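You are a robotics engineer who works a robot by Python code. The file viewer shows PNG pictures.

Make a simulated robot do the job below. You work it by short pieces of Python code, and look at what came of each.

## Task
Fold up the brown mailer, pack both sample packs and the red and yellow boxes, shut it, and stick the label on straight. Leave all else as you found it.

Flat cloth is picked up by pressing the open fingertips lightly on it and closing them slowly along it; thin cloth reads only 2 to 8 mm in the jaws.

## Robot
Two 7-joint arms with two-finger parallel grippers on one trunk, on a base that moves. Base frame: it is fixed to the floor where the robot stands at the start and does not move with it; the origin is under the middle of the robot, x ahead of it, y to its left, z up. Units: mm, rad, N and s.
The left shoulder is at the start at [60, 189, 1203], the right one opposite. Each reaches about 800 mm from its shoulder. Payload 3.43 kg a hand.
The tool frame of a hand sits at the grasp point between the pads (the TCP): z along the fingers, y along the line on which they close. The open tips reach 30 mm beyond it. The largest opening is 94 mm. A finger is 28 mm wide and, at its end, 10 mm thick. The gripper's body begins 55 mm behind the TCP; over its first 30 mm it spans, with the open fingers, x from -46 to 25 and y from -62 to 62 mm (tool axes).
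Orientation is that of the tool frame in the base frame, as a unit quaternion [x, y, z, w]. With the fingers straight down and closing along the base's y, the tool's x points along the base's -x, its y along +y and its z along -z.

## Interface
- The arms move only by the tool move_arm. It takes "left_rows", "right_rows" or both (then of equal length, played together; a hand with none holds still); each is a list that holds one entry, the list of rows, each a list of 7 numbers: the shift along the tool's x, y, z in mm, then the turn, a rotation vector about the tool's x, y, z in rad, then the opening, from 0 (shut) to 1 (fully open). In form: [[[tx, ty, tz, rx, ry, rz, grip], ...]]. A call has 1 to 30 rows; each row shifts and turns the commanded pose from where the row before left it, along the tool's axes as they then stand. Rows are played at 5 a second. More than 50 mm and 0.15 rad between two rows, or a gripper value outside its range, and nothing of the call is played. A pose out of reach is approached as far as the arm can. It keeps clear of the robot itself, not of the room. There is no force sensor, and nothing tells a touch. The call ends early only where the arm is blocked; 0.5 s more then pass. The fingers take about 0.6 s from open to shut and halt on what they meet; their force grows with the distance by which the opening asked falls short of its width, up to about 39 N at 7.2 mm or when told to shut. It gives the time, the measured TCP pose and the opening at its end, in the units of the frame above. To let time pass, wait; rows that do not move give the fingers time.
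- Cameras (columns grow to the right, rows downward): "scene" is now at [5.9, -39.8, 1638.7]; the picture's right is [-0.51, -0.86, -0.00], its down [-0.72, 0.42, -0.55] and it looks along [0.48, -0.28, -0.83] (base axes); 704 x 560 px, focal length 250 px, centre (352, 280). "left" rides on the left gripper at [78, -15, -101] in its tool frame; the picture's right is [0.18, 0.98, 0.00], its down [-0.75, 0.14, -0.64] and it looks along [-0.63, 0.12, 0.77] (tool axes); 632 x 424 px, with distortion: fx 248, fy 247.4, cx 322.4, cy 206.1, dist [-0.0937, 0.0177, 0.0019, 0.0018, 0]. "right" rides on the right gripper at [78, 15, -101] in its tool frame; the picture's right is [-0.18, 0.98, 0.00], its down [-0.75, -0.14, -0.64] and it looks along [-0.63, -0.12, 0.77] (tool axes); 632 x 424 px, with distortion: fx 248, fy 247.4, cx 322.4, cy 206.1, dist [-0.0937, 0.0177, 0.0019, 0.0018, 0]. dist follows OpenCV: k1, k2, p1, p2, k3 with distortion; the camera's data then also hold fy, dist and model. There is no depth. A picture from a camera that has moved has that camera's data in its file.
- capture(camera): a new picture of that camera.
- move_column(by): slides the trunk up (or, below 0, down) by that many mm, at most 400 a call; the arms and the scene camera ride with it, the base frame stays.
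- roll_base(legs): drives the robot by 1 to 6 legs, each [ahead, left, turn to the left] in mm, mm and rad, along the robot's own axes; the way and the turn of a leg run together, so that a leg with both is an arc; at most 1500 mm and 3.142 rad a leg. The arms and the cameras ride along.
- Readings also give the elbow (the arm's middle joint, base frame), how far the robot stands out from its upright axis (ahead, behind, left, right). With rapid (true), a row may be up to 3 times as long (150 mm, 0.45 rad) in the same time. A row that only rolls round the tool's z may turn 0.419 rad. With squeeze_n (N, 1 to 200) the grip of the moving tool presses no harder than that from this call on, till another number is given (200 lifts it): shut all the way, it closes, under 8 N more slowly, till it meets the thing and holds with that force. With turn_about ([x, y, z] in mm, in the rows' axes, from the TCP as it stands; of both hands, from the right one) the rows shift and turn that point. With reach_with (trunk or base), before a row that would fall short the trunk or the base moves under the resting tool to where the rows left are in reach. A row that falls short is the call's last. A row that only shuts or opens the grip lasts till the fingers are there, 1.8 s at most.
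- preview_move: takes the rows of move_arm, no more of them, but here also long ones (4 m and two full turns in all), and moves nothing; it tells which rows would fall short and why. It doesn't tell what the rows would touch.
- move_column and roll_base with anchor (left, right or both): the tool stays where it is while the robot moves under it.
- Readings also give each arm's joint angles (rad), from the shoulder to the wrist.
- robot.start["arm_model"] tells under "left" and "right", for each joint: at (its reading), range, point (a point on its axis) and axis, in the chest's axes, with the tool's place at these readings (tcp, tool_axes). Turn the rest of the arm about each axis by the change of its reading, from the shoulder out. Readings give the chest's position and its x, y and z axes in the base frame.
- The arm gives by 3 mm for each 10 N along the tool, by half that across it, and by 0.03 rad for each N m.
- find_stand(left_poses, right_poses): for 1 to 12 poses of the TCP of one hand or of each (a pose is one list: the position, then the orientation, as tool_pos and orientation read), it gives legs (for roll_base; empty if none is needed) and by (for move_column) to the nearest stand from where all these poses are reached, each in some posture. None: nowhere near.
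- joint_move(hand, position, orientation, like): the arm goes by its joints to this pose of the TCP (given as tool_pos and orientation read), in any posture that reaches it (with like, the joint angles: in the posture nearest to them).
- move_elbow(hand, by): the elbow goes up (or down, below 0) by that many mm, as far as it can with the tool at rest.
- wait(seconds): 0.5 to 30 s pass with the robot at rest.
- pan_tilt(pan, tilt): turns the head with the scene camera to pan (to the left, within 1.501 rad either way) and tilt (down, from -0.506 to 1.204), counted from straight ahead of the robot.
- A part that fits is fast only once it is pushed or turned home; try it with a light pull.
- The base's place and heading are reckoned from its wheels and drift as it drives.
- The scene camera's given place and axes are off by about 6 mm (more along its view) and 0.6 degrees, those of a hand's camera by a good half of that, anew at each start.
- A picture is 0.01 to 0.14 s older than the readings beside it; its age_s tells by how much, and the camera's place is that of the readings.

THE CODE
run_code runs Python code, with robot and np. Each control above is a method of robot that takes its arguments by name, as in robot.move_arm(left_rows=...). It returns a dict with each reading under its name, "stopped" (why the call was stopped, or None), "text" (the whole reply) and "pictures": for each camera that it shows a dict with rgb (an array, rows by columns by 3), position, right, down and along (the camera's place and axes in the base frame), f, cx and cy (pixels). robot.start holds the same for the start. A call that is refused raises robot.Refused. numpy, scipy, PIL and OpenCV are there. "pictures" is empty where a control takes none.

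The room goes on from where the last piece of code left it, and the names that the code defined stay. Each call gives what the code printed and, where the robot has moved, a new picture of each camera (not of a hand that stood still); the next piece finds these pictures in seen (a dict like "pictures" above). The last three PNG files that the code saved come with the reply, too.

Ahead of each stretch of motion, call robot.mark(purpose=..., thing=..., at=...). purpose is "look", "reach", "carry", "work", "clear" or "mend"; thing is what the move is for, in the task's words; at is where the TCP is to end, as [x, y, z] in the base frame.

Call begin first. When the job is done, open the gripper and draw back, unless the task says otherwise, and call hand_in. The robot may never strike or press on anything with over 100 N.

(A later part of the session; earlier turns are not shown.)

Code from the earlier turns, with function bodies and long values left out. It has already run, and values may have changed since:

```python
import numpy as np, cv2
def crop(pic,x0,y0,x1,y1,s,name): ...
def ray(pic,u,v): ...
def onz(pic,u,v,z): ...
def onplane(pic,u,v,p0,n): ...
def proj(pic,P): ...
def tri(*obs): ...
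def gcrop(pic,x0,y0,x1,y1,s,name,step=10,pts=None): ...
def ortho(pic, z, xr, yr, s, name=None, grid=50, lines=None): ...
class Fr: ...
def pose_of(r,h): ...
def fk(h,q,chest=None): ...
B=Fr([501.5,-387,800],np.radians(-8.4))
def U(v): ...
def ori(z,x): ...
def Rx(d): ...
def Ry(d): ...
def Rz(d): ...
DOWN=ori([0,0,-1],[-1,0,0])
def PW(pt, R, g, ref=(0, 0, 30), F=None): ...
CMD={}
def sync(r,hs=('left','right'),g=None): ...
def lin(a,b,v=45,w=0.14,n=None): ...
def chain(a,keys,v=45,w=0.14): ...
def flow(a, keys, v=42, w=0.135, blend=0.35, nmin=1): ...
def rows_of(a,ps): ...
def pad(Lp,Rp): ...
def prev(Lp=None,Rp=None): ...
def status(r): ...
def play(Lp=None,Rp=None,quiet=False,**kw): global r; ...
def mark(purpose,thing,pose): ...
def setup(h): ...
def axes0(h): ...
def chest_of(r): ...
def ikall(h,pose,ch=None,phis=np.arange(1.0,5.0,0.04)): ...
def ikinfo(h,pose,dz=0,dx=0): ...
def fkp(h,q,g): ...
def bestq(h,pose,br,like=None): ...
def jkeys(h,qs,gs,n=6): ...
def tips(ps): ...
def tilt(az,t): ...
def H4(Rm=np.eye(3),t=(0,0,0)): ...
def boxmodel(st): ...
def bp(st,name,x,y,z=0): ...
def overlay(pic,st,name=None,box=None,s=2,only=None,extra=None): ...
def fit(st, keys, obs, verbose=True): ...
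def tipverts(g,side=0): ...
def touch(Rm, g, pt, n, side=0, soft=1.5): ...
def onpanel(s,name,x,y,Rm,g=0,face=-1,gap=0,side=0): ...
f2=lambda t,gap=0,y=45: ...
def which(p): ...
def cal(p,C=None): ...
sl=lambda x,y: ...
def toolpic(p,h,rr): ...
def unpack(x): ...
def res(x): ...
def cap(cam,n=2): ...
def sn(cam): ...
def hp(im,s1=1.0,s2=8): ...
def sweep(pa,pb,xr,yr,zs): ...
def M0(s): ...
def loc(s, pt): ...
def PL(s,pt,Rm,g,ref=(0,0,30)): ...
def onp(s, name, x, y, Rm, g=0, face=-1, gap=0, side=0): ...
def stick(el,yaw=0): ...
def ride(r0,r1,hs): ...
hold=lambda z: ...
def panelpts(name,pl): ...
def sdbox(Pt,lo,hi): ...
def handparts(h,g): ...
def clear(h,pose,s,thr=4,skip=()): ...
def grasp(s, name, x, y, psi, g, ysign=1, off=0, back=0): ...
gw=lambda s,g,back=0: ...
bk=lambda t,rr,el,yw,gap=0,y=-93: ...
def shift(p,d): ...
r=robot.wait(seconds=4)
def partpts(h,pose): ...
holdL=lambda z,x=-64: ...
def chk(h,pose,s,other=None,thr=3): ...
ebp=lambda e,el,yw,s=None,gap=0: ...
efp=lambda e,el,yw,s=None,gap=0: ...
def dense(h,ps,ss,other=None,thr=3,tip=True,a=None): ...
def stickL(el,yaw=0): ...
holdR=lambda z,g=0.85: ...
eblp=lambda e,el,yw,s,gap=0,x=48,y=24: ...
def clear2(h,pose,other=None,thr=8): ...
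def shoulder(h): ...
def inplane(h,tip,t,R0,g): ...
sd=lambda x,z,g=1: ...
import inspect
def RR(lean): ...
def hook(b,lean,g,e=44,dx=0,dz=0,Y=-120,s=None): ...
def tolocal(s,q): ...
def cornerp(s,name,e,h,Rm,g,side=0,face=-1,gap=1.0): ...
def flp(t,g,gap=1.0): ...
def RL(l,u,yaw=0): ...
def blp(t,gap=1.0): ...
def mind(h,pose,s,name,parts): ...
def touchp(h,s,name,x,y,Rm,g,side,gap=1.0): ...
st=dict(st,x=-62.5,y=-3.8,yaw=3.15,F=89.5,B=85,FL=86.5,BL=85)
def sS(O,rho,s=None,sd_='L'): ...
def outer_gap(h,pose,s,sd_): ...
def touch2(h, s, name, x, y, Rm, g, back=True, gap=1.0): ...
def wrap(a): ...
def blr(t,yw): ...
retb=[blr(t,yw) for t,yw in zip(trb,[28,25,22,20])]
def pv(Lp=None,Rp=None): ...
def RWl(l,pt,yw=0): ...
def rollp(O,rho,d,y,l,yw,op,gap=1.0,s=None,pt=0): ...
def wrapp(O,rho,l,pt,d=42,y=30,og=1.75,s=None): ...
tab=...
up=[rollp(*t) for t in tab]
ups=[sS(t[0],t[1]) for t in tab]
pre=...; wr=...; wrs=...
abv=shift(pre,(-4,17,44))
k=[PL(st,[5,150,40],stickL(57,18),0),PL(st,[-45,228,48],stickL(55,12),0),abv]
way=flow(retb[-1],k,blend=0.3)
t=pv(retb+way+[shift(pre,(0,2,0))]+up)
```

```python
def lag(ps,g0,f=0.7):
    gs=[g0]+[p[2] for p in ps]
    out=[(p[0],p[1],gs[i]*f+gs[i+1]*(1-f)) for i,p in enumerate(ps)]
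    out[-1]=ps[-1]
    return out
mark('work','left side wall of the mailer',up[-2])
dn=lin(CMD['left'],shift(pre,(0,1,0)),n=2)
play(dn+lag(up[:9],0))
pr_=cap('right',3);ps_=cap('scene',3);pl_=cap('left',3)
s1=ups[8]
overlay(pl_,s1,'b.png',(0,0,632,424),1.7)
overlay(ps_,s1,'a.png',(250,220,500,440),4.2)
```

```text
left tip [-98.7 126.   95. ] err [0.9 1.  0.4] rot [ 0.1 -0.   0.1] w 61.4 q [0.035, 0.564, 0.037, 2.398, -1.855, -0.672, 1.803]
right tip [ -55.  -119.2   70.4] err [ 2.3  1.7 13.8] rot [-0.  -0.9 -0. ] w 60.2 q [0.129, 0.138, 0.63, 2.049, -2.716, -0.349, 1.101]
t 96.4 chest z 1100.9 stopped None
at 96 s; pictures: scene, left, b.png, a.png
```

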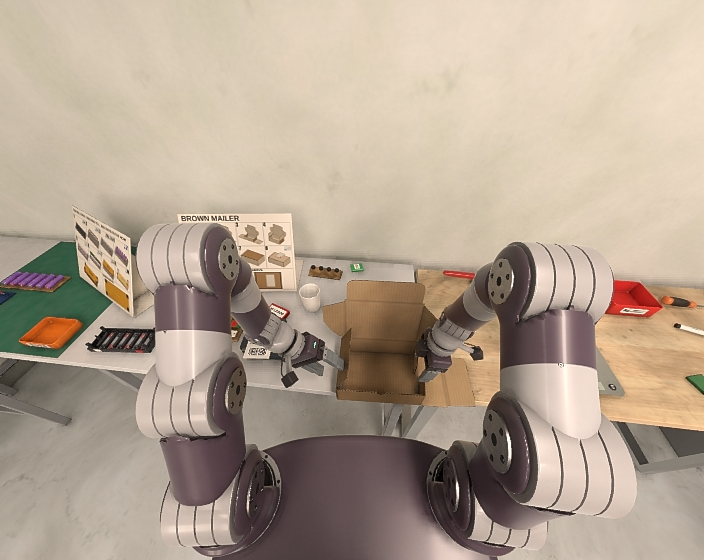

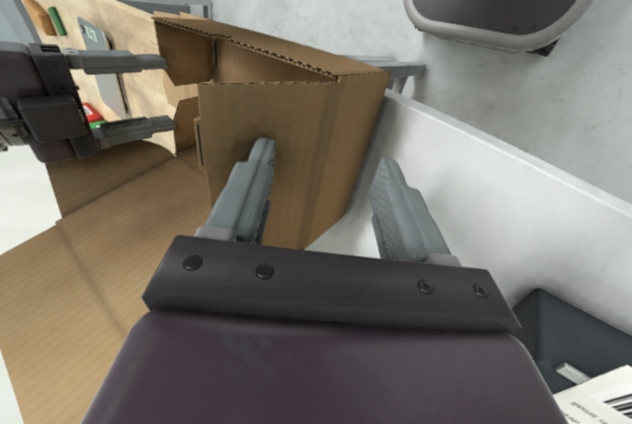

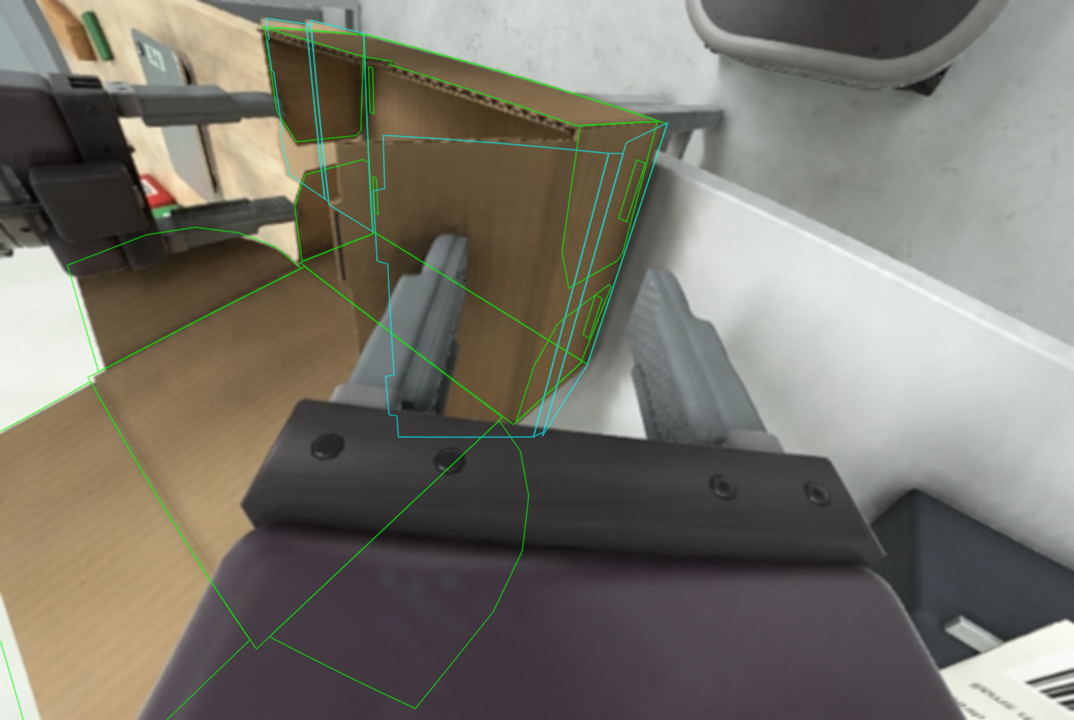

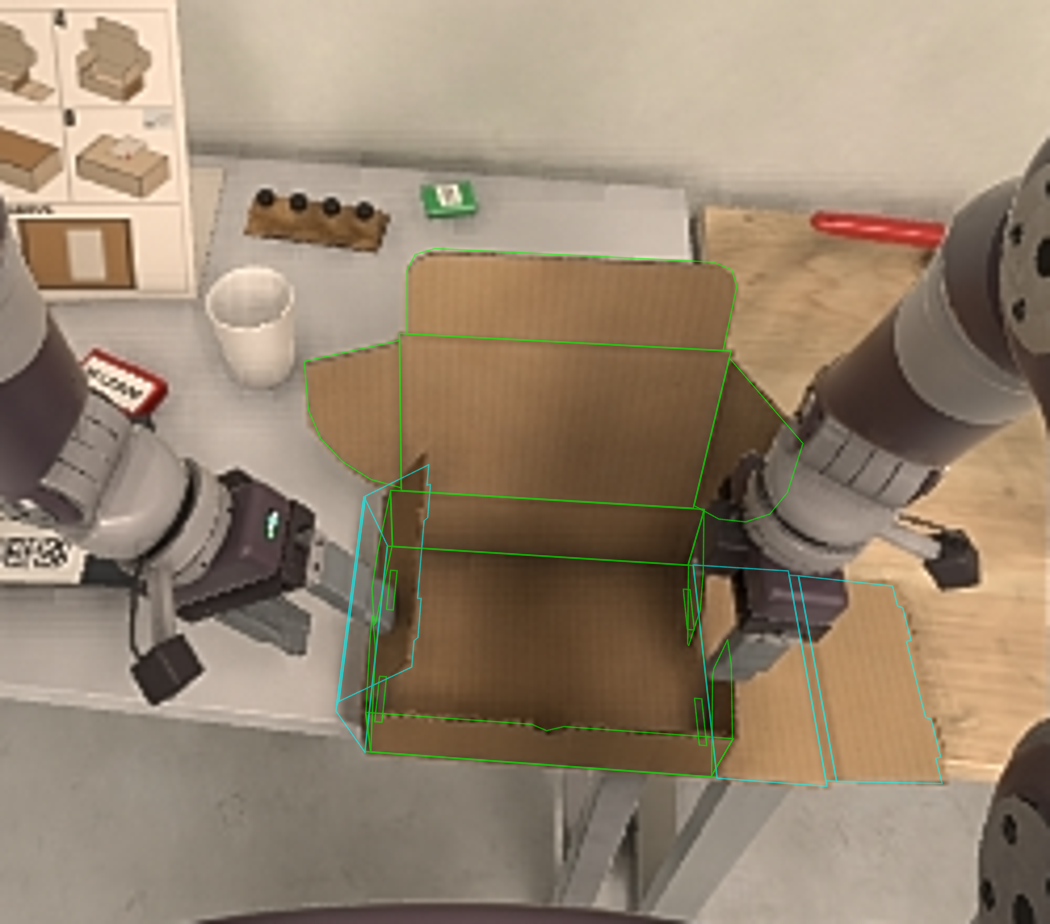

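```python
gcrop(pl_,140,0,420,260,3.8,'b.png',20)
```

```text
at 96 s; pictures: b.png
```

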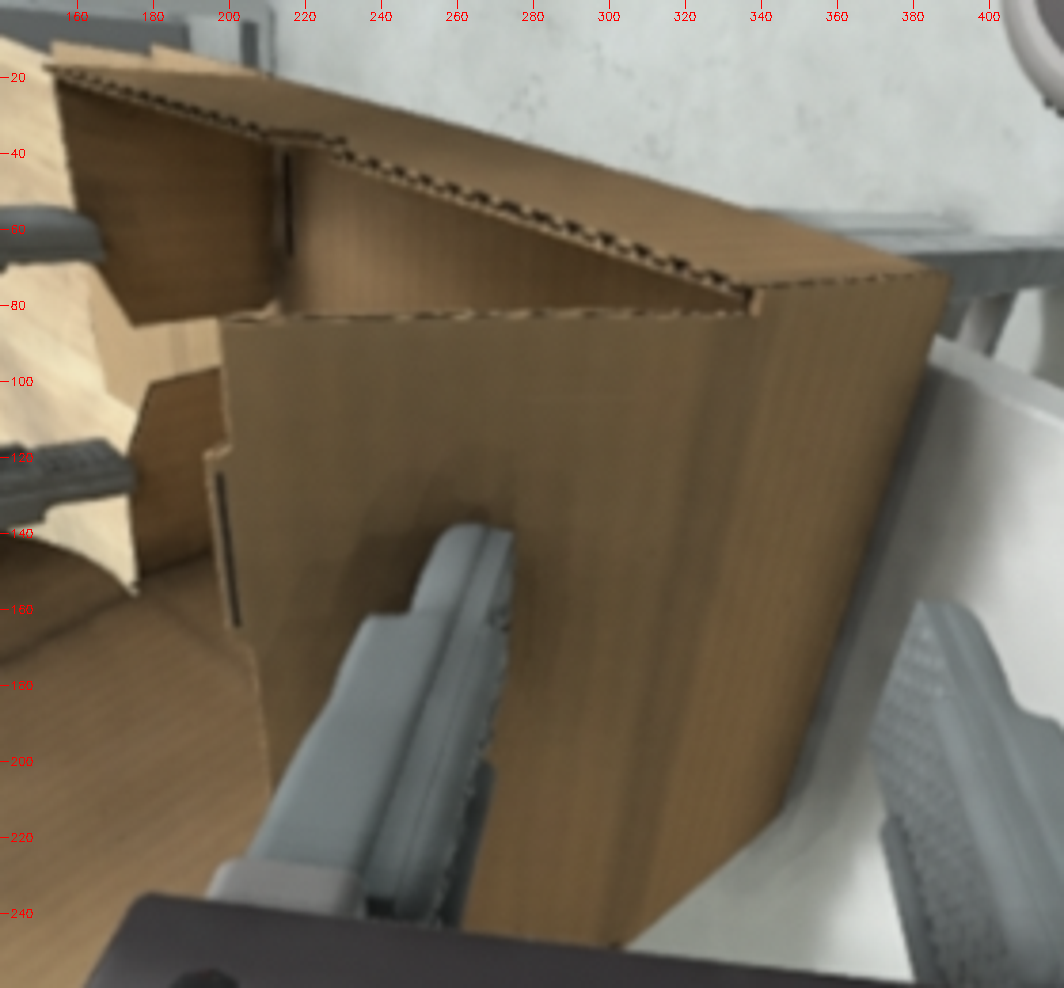

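```python
obs=[(pl_,'IL',(69.5,70,-1.5),(198,84.5)),(pl_,'IL',(73,53,-1.5),(194.5,120)),(pl_,'OL',(72,77,-1.5),(340,76)),(pl_,'OL',(0,77,-1.5),(390,71.5)),(pl_,'OL',(0,-77,-1.5),(345,214)),(pl_,'OL',(72,-77,-1.5),(306,248)),(pl_,'OL',(72,73.5,-1.5),(339,83))]
s2=fit(dict(s1,OL=88,IL=35),['x','y','OL','IL'],obs)
overlay(pl_,s2,'b.png',(140,0,420,260),3.8,only=['OL','SL','IL','F'])
p,Rm=pose_of(r,'left');Rb=B.R.T@Rm;pb=B.b(p);M=boxmodel(s2)['IL'][0];g=r['left_width']/94
for y in(-g*47,-g*47-9.5): print(M[:3,:3].T@(pb+Rb@[0,y,30]-M[:3,3]))
```

```text
{'x': -61.2, 'y': -6.5, 'OL': 91.0, 'IL': 24.1} res [ 1.6 -0.4  0.8 -0.6  0.4  0.4  0.2  1.3 -1.2  0.3 -2.8 -0.8  0.1 -0.5]
[32.3 30.1 -9.2]
[40.6 30.1 -4.7]
at 96 s; pictures: b.png
```

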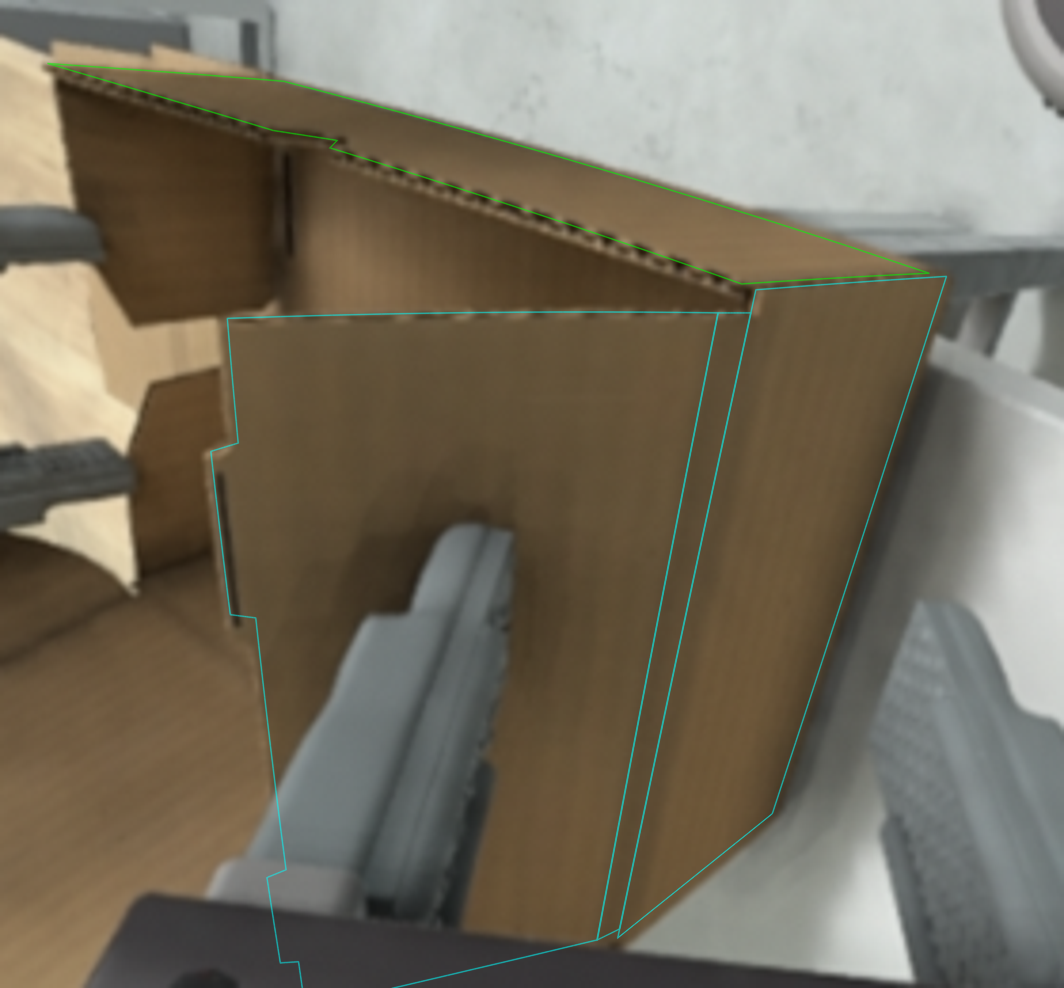

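```python
st=dict(st,x=-62,y=-4.5)
t1=[(90.5,38,42,30,36,0,62),(90.5,52,45,30,34,0,61)]
w1=[rollp(*t,pt=p_) for t,p_ in zip(t1,(0,1))]
tw=[(90.5,67,32,2,37),(90.5,82,30,4,38),(90,97,26,7,39),(90,112,22,10,40),(90,127,18,13,40),(90,141,13,16,40),(90,153,9,18,40)]
w2=[wrapp(O,rho,l,pt,d=d,og=og) for (O,rho,l,pt,d),og in zip(tw,(8,4,2.5,2,2,2,2))]
ss=[sS(t[0],t[1]) for t in t1+tw]
for p in w1+w2: print(np.round(tolocal(st,tips([p])[0]),1),'open %.1f'%(p[2]*94))
dense('left',w1+w2,ss,CMD['right'],thr=3,tip=False)
t=pv(w1+w2);print(t)
if 'every row' in t:
    mark('work','left side wall of the mailer',w2[-1])
    play(lag(w1+w2,CMD['left'][2]))
    pr_=cap('right',3);ps_=cap('scene',3);pl_=cap('left',3)
    s1=ss[-1]
    overlay(pl_,s1,'b.png',(0,0,632,424),1.7)
    overlay(ps_,s1,'a.png',(250,220,500,440),4.2)
    overlay(pr_,s1,'c.png',(200,150,460,300),4)
```

```text
[-30.  123.6  90.7] open 62.0
[-30.  113.4  87. ] open 61.0
[-30.  104.   82.3] open 54.9
[-30.   99.5  73.9] open 55.2
[-30.   98.   65.8] open 54.6
[-30.   97.8  56.9] open 52.7
[-30.   99.6  49. ] open 47.6
[-30.  102.4  43.1] open 40.5
[-30.  105.7  38.8] open 33.5
every row is in reach
left tip [-98.4  97.5  39.5] err [-0.8 -1.7  0.6] rot [-0.2 -0.4 -0.4] w 33.4 q [-0.545, 0.222, 0.668, 2.21, 0.021, -0.312, 0.475]
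right tip [ -55.5 -120.1   70.1] err [ 1.7  0.8 13.5] rot [ 0.1 -0.9 -0. ] w 60.3 q [0.129, 0.14, 0.63, 2.047, -2.714, -0.349, 1.1]
t 98.5 chest z 1100.6 stopped None
at 99 s; pictures: scene, left, b.png, a.png, c.png
```

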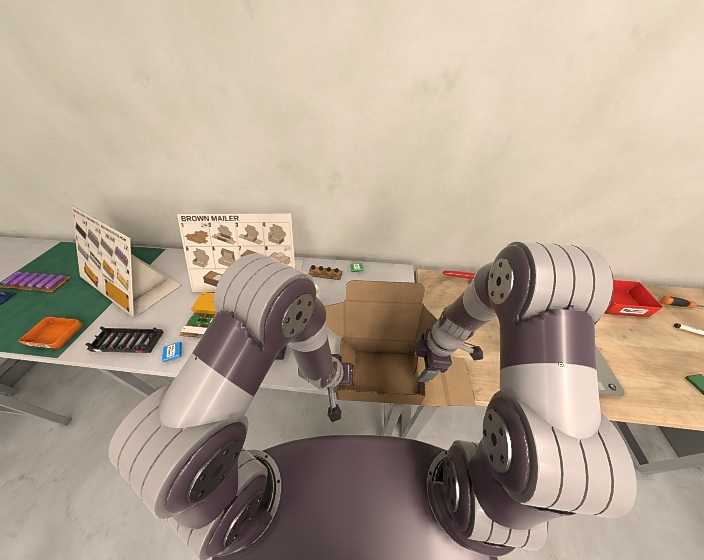

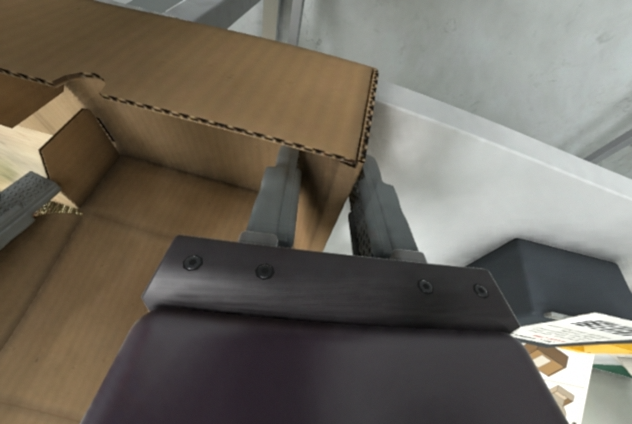

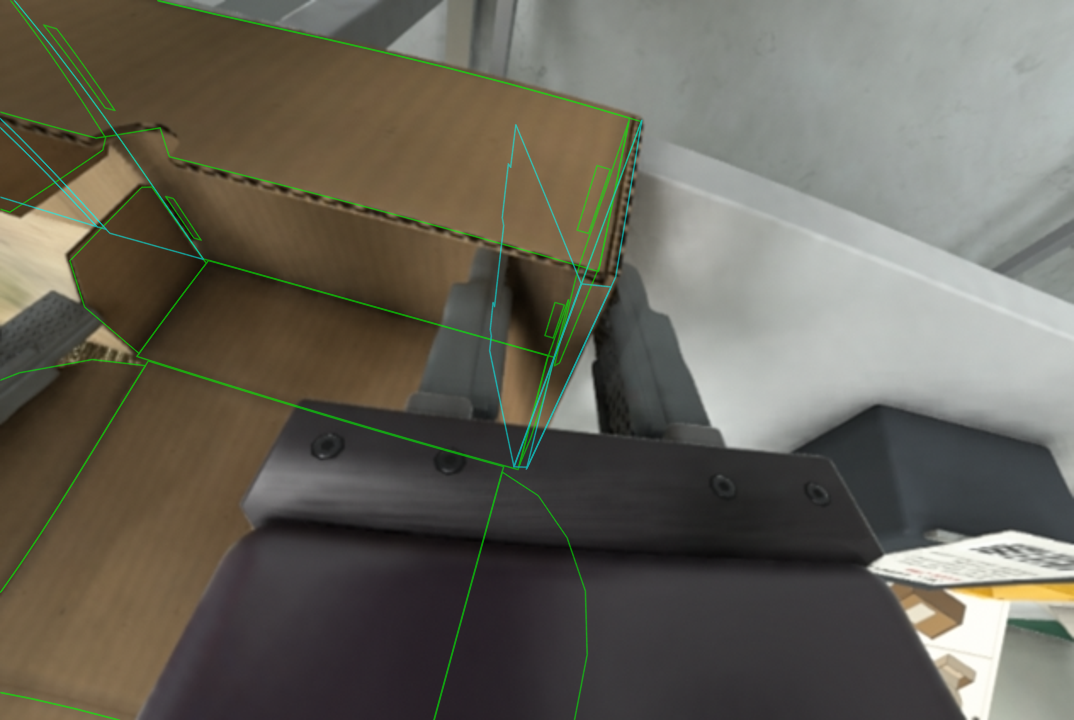

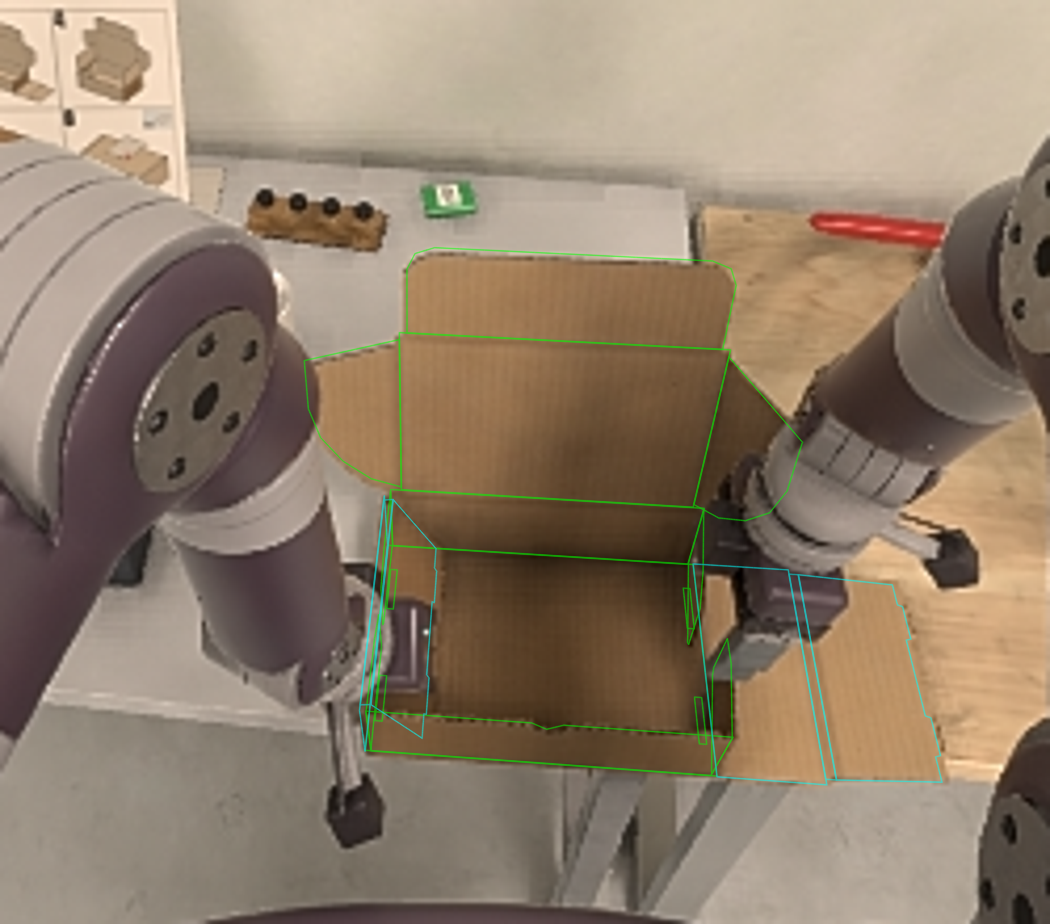

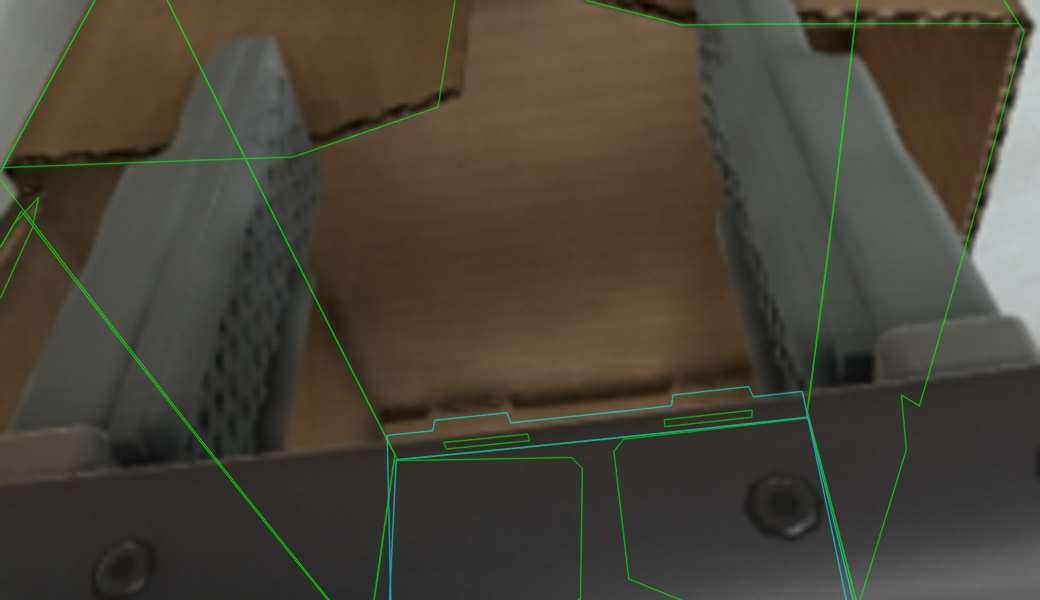

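```python
tw=[(90,162,6,18,2),(90,170,3,18,3),(90,176,1,18,2.5),(90,180,0,18,1.5)]
w3=[shift(wrapp(O,rho,l,pt,d=40),(0,0,dz)) for O,rho,l,pt,dz in tw]
for p in w3: print(np.round(tolocal(st,tips([p])[0]),1),'open %.1f'%(p[2]*94))
w3=lag(w3,CMD['left'][2])+[(w3[-1][0],w3[-1][1],0.05)]
mark('work','left side wall of the mailer',w3[-1])
play(w3);print(r['text'])
pr_=cap('right',3);ps_=cap('scene',3);pl_=cap('left',3)
s1=sS(90,180)
overlay(pl_,s1,'b.png',(160,40,460,280),3.6)
overlay(ps_,s1,'a.png',(250,220,500,440),4.2)
overlay(pr_,s1,'c.png',(200,150,460,300),4)
```

```text
[-30.  108.2  38.4] open 26.7
[-30.  110.9  37.8] open 21.0
[-30.  113.   36.4] open 16.5
[-30.  114.5  35. ] open 13.6
left tip [-96.2 103.3  40.7] err [ 2.  -3.7  5.7] rot [-2.4 -0.2 -0.2] w 20.4 q [-0.623, 0.311, 0.532, 2.244, 0.511, -0.267, 0.045]
right tip [ -55.8 -121.5   70.3] err [ 1.4 -0.6 13.7] rot [-0.  -0.9 -0.2] w 60.3 q [0.127, 0.141, 0.628, 2.049, -2.717, -0.347, 1.107]
t 100.1 chest z 1100.6 stopped None
time: 100.1
left_tool_pos: [412.3, -268.7, 869.2]
left_orientation: [0.044, 0.986, -0.028, 0.156]
left_width: 20.4
left_joint angles: [-0.623, 0.311, 0.532, 2.244, 0.511, -0.267, 0.045]
left_elbow: [314.7, -225.4, 1329.3]
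right_tool_pos: [427.7, -503.1, 900.0]
right_orientation: [-0.673, 0.736, 0.041, 0.056]
right_width: 60.3
right_joint angles: [0.127, 0.141, 0.628, 2.049, -2.717, -0.347, 1.107]
right_elbow: [306.9, -512.0, 1349.0]
left joints allow a turn about the tool's z of: [2.967, -4.538]
trunk travel left (down, up): [-672.0, 318.0]
robot x, y, heading: [97.7, -299.8, -0.026]
stands out: [385.0, 251.0, 280.0, 314.0]
chest position: [94.5, -299.3, 1100.6]
chest axes: [[0.9997, -0.0248, 0.0019], [0.0248, 0.9997, 0.0], [-0.0019, 0.0, 1.0]]
head pan, tilt: [-0.002, 0.799]
at 100 s; pictures: scene, left, b.png, a.png, c.png
```

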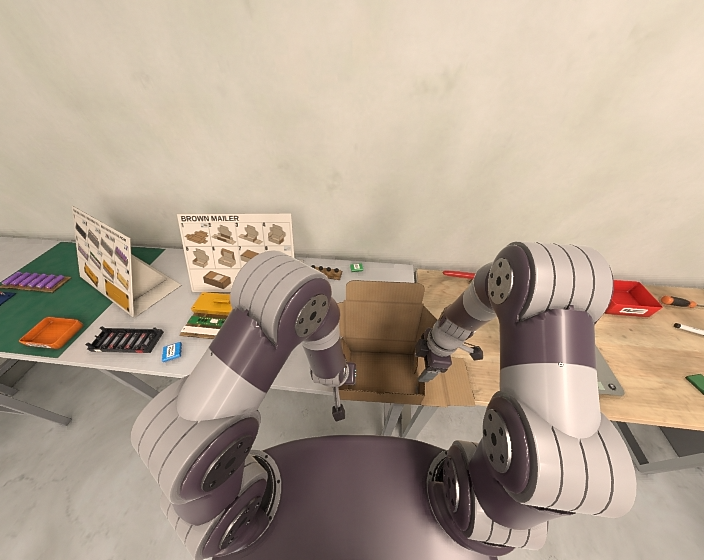

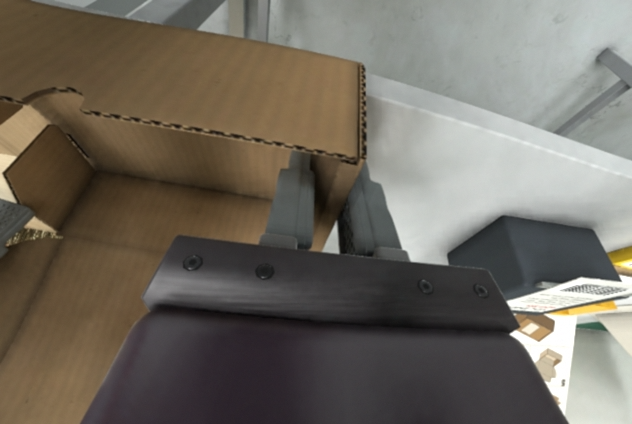

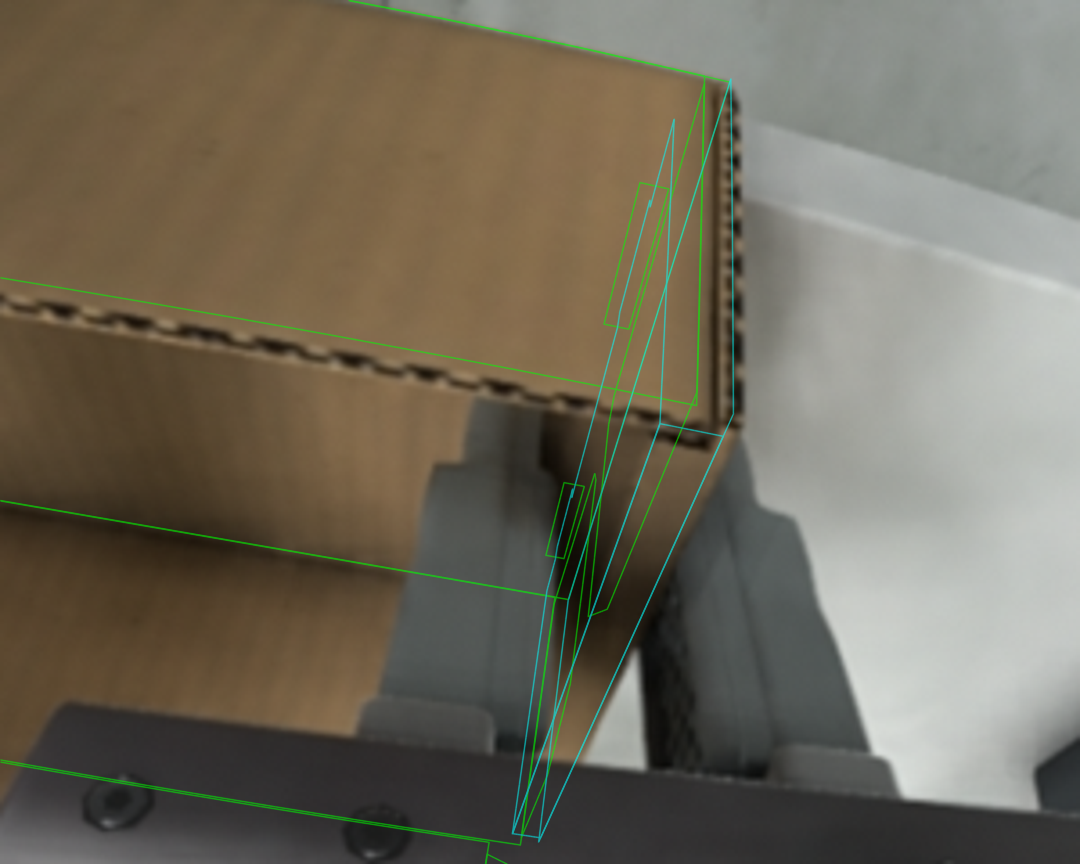

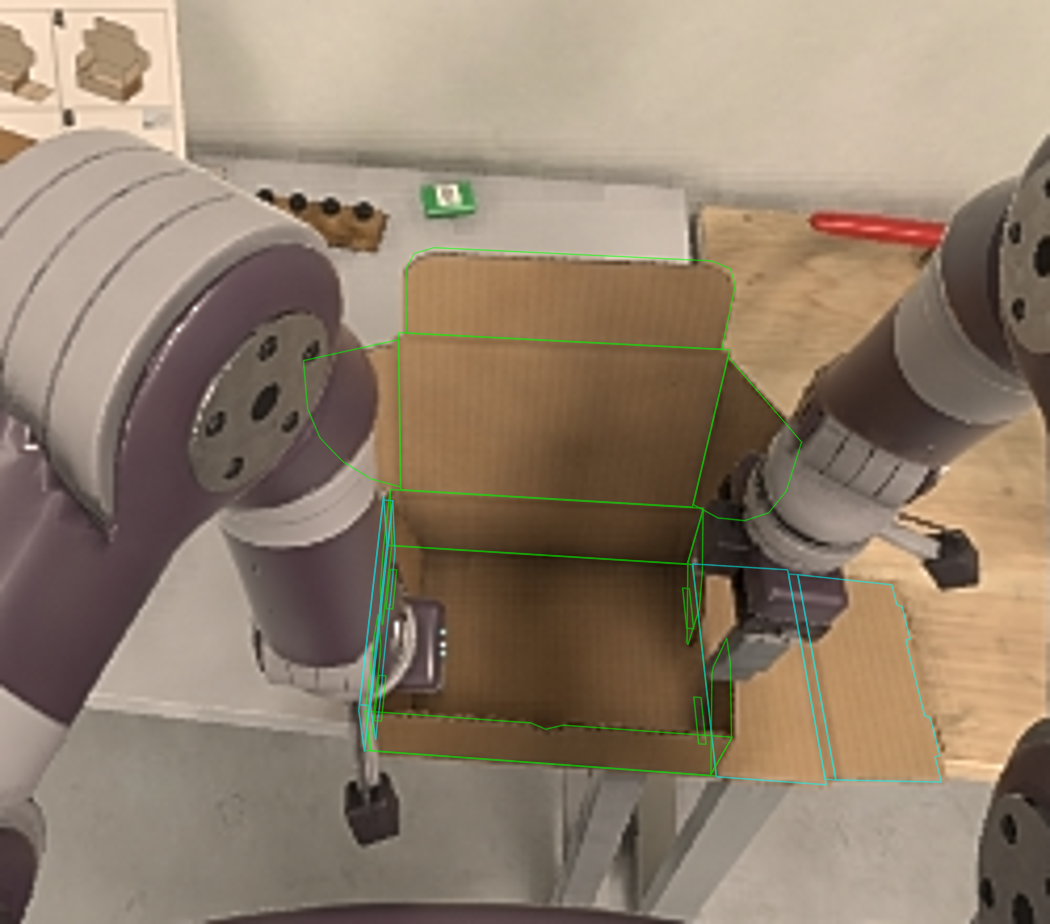

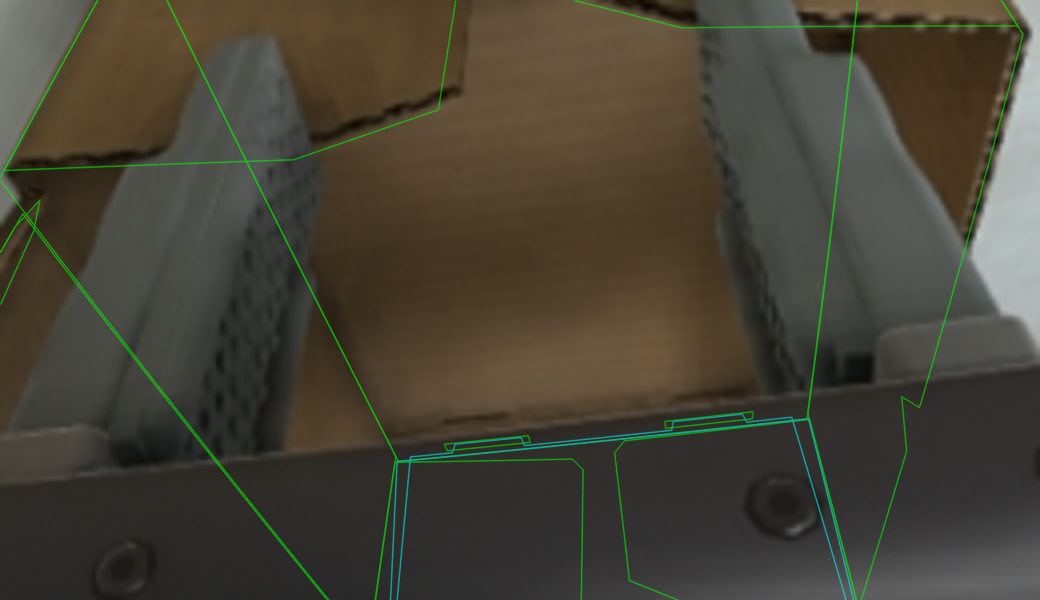

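```python
gcrop(pl_,260,100,420,270,6,'b.png',10)
ps_=cap('scene',6)
gcrop(ps_,325,325,385,405,12,'a.png',10)
gcrop(pr_,280,225,400,270,9,'c.png',10)
```

```text
at 100 s; pictures: b.png, a.png, c.png
```

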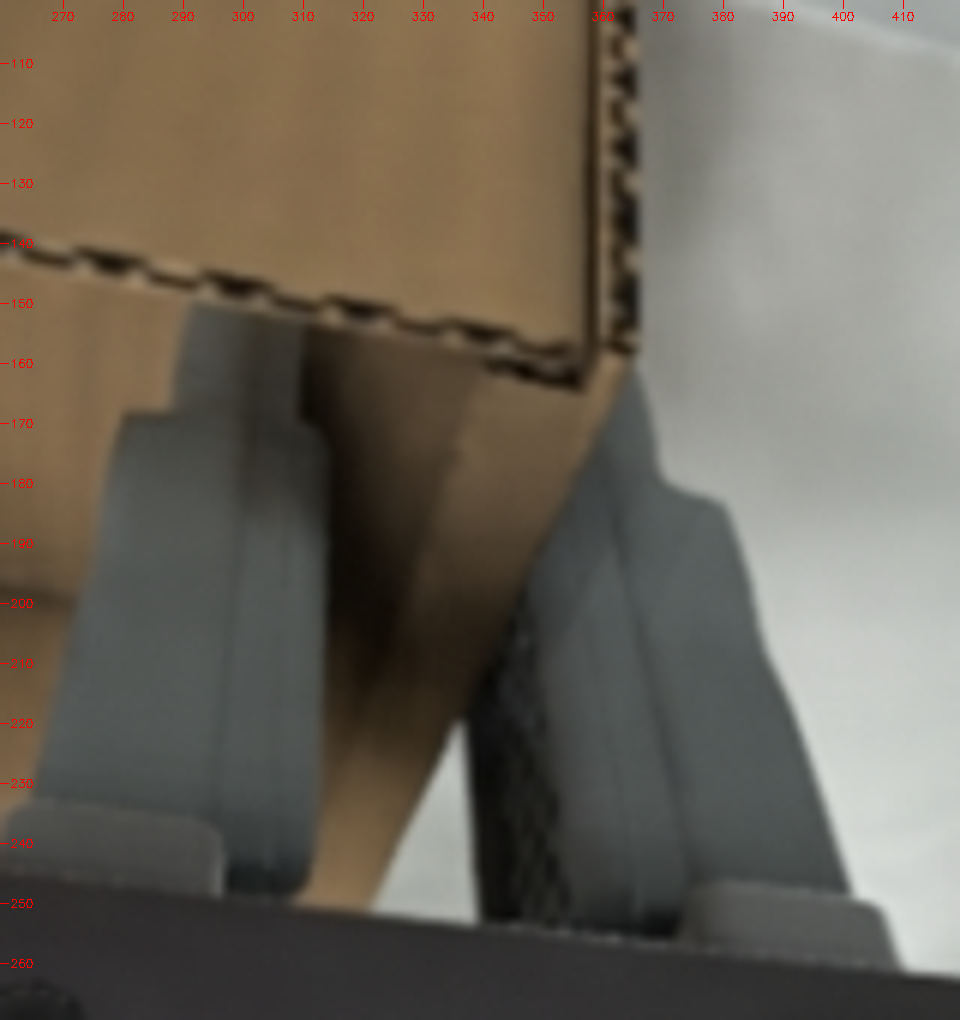

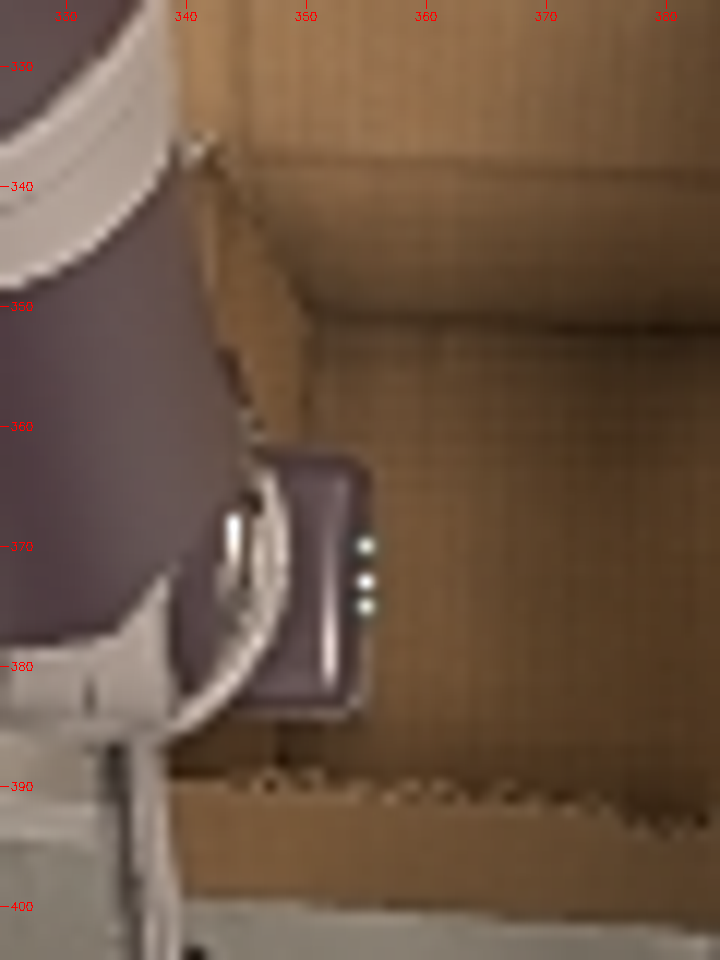

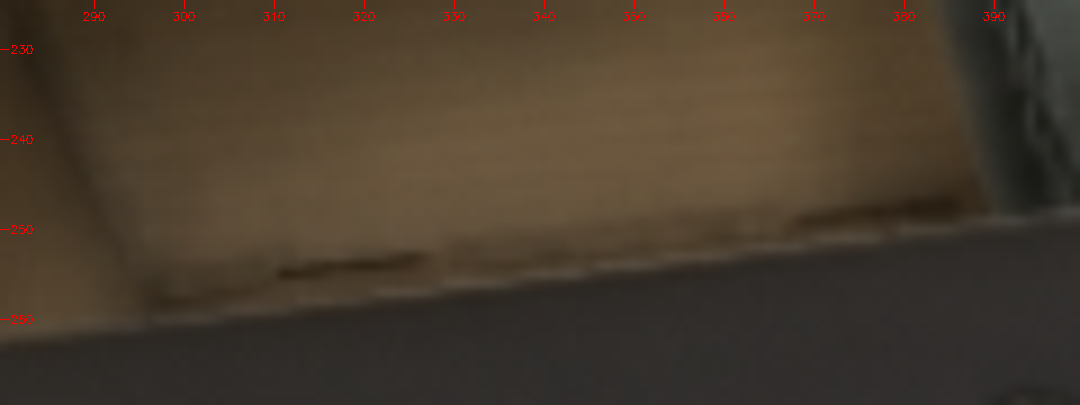

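```python
print(tolocal(st,onz(B.pic(ps_),(350.3,351.5),4)), tolocal(st,onz(B.pic(ps_),(349.7,362),4)))
for uv in((318,254.2),(377,248)): print(tolocal(st,onz(B.pic(pr_),uv,4)))
obs=[(pl_,'OL',(72,77,-1.5),(365.5,158)),(pl_,'OL',(72,77,1.5),(359.5,157)),(pl_,'OL',(0,77,-1.5),(365,66)),(pl_,'SL',(0,73.5,-1.5),(356,165)),(pl_,'SL',(7,73.5,-1.5),(340,162)),(pl_,'F',(72,-114,1.5),(356,161))]
s2=fit(dict(s1,SL=85,IL=166),['x','y','OL','SL','F'],obs)
p,Rm=pose_of(r,'left');Rb=B.R.T@Rm;pb=B.b(p);g=r['left_width']/94
for y in(-g*47,g*47): print([np.round(tolocal(s2,pb+Rb@[x,y,30]),1) for x in(-11,11)])
overlay(pl_,s2,'b.png',(260,40,420,270),4.4,only=['OL','SL','IL','F'])
```

```text
Traceback (most recent call last):
  File "code104", line 2, in <module>
    print(tolocal(st,onz(B.pic(ps_),(350.3,351.5),4)), tolocal(st,onz(B.pic(ps_),(349.7,362),4)))
                     ~~~^^^^^^^^^^^^^^^^^^^^^^^^^^^^
TypeError: onz() missing 1 required positional argument: 'z'
at 100 s; pictures: none, as the robot has not moved
```

```python
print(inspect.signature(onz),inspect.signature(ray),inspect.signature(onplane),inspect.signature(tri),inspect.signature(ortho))
print(tolocal(st,onz(B.pic(ps_),350.3,351.5,4)), tolocal(st,onz(B.pic(ps_),349.7,362,4)))
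for uv in((318,254.2),(377,248)): print(tolocal(st,onz(B.pic(pr_),*uv,4)))
obs=[(pl_,'OL',(72,77,-1.5),(365.5,158)),(pl_,'OL',(72,77,1.5),(359.5,157)),(pl_,'OL',(0,77,-1.5),(365,66)),(pl_,'SL',(0,73.5,-1.5),(356,165)),(pl_,'SL',(7,73.5,-1.5),(340,162)),(pl_,'F',(72,-114,1.5),(356,161))]
s2=fit(dict(s1,SL=85,IL=166),['x','y','OL','SL','F'],obs)
p,Rm=pose_of(r,'left');Rb=B.R.T@Rm;pb=B.b(p);g=r['left_width']/94
for y in(-g*47,g*47): print([np.round(tolocal(s2,pb+Rb@[x,y,30]),1) for x in(-11,11)])
overlay(pl_,s2,'b.png',(260,40,420,270),4.4,only=['OL','SL','IL','F'])
```

```text
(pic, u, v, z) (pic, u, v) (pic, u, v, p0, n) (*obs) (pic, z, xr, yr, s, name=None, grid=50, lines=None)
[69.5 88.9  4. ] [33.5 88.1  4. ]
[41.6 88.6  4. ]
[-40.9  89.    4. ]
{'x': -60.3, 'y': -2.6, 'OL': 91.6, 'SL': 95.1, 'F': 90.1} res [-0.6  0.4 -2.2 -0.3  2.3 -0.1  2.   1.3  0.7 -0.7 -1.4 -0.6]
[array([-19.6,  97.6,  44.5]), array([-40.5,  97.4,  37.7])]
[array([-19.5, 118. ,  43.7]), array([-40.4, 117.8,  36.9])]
at 100 s; pictures: b.png
```

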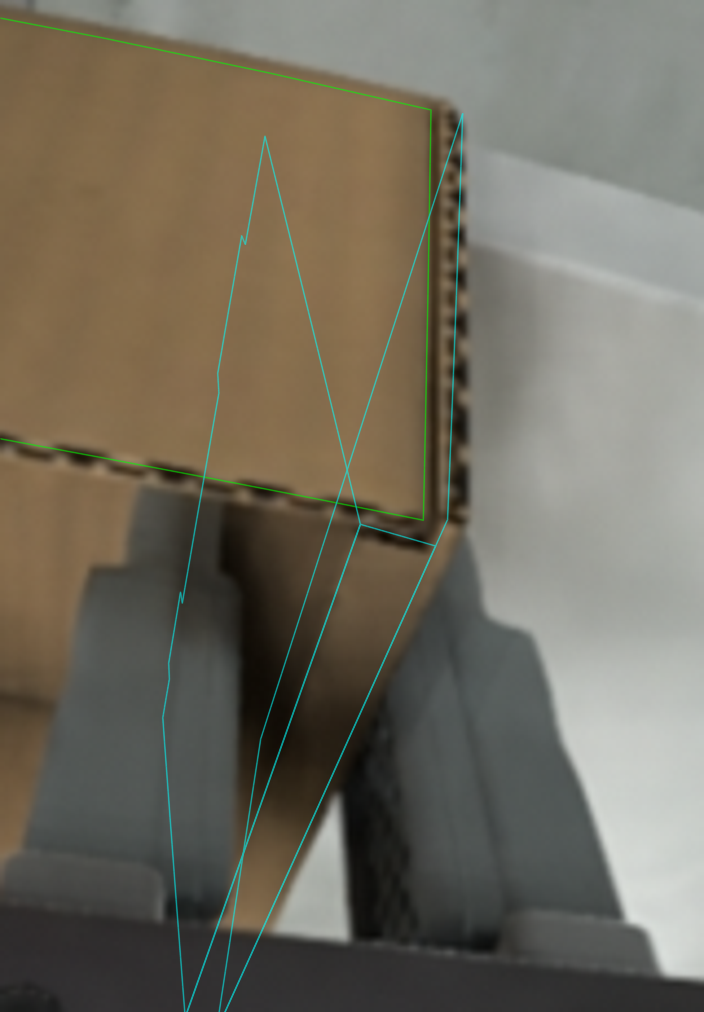

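```python
RP=RWl(0,18)
def pin(op,z,dy=0,g=None,x=-30): return PL(st,[x,121.25-op/2+dy,z],RP,op/94 if g is None else g)
re=[pin(29,40),pin(37,31),pin(39,21),pin(32,19),pin(24,19.5),pin(17,20),pin(13.6,20.5)]
dense('left',re,[sS(90,x) for x in(158,150,150,158,167,176,180)],CMD['right'],thr=3,tip=False)
re=[re[0],re[1],re[2]]+lag(re[3:],re[2][2])+[pin(13.6,20.5,g=0.05)]
mark('mend','left side wall of the mailer',re[-1])
play(re)
pr_=cap('right',3);ps_=cap('scene',5);pl_=cap('left',3)
gcrop(pl_,260,100,420,270,5,'b.png',10)
gcrop(ps_,325,325,385,405,10,'a.png',10)
gcrop(pr_,280,225,400,270,9,'c.png',10)
```

```text
row 0 {'FL/fin+': 2.0, 'OL/fin+': -2.0, 'SL/fin+': -2.0, 'SL/fin-': 2.0, 'IL/fin-': -2.0}
 row 1 {'OL/fin+': 2.0, 'SL/fin+': 2.0}
 row 2 {'OL/fin+': 2.0, 'SL/fin+': 2.0}
 row 3 {'OL/fin+': 2.0, 'SL/fin+': 2.0}
 row 4 {'OL/fin+': 2.0, 'SL/fin+': 2.0}
 row 5 {'OL/fin+': 2.0, 'SL/fin+': 2.0}
 row 6 {'OL/fin+': 2.0, 'SL/fin+': 2.0, 'IL/fin-': 2.0, 'SL/fin-': 2.0}
left tip [-98.1 108.1  22.1] err [0.3 0.3 1.7] rot [-0.4  0.2 -0.3] w 13.1 q [-0.635, 0.379, 0.541, 2.224, 0.538, -0.311, 0.026]
right tip [ -56.3 -119.2   69.2] err [ 1.   1.7 12.6] rot [-0.  -0.9 -0.2] w 60.3 q [0.127, 0.141, 0.628, 2.049, -2.717, -0.347, 1.107]
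t 101.9 chest z 1100.6 stopped None
at 102 s; pictures: scene, left, b.png, a.png, c.png
```

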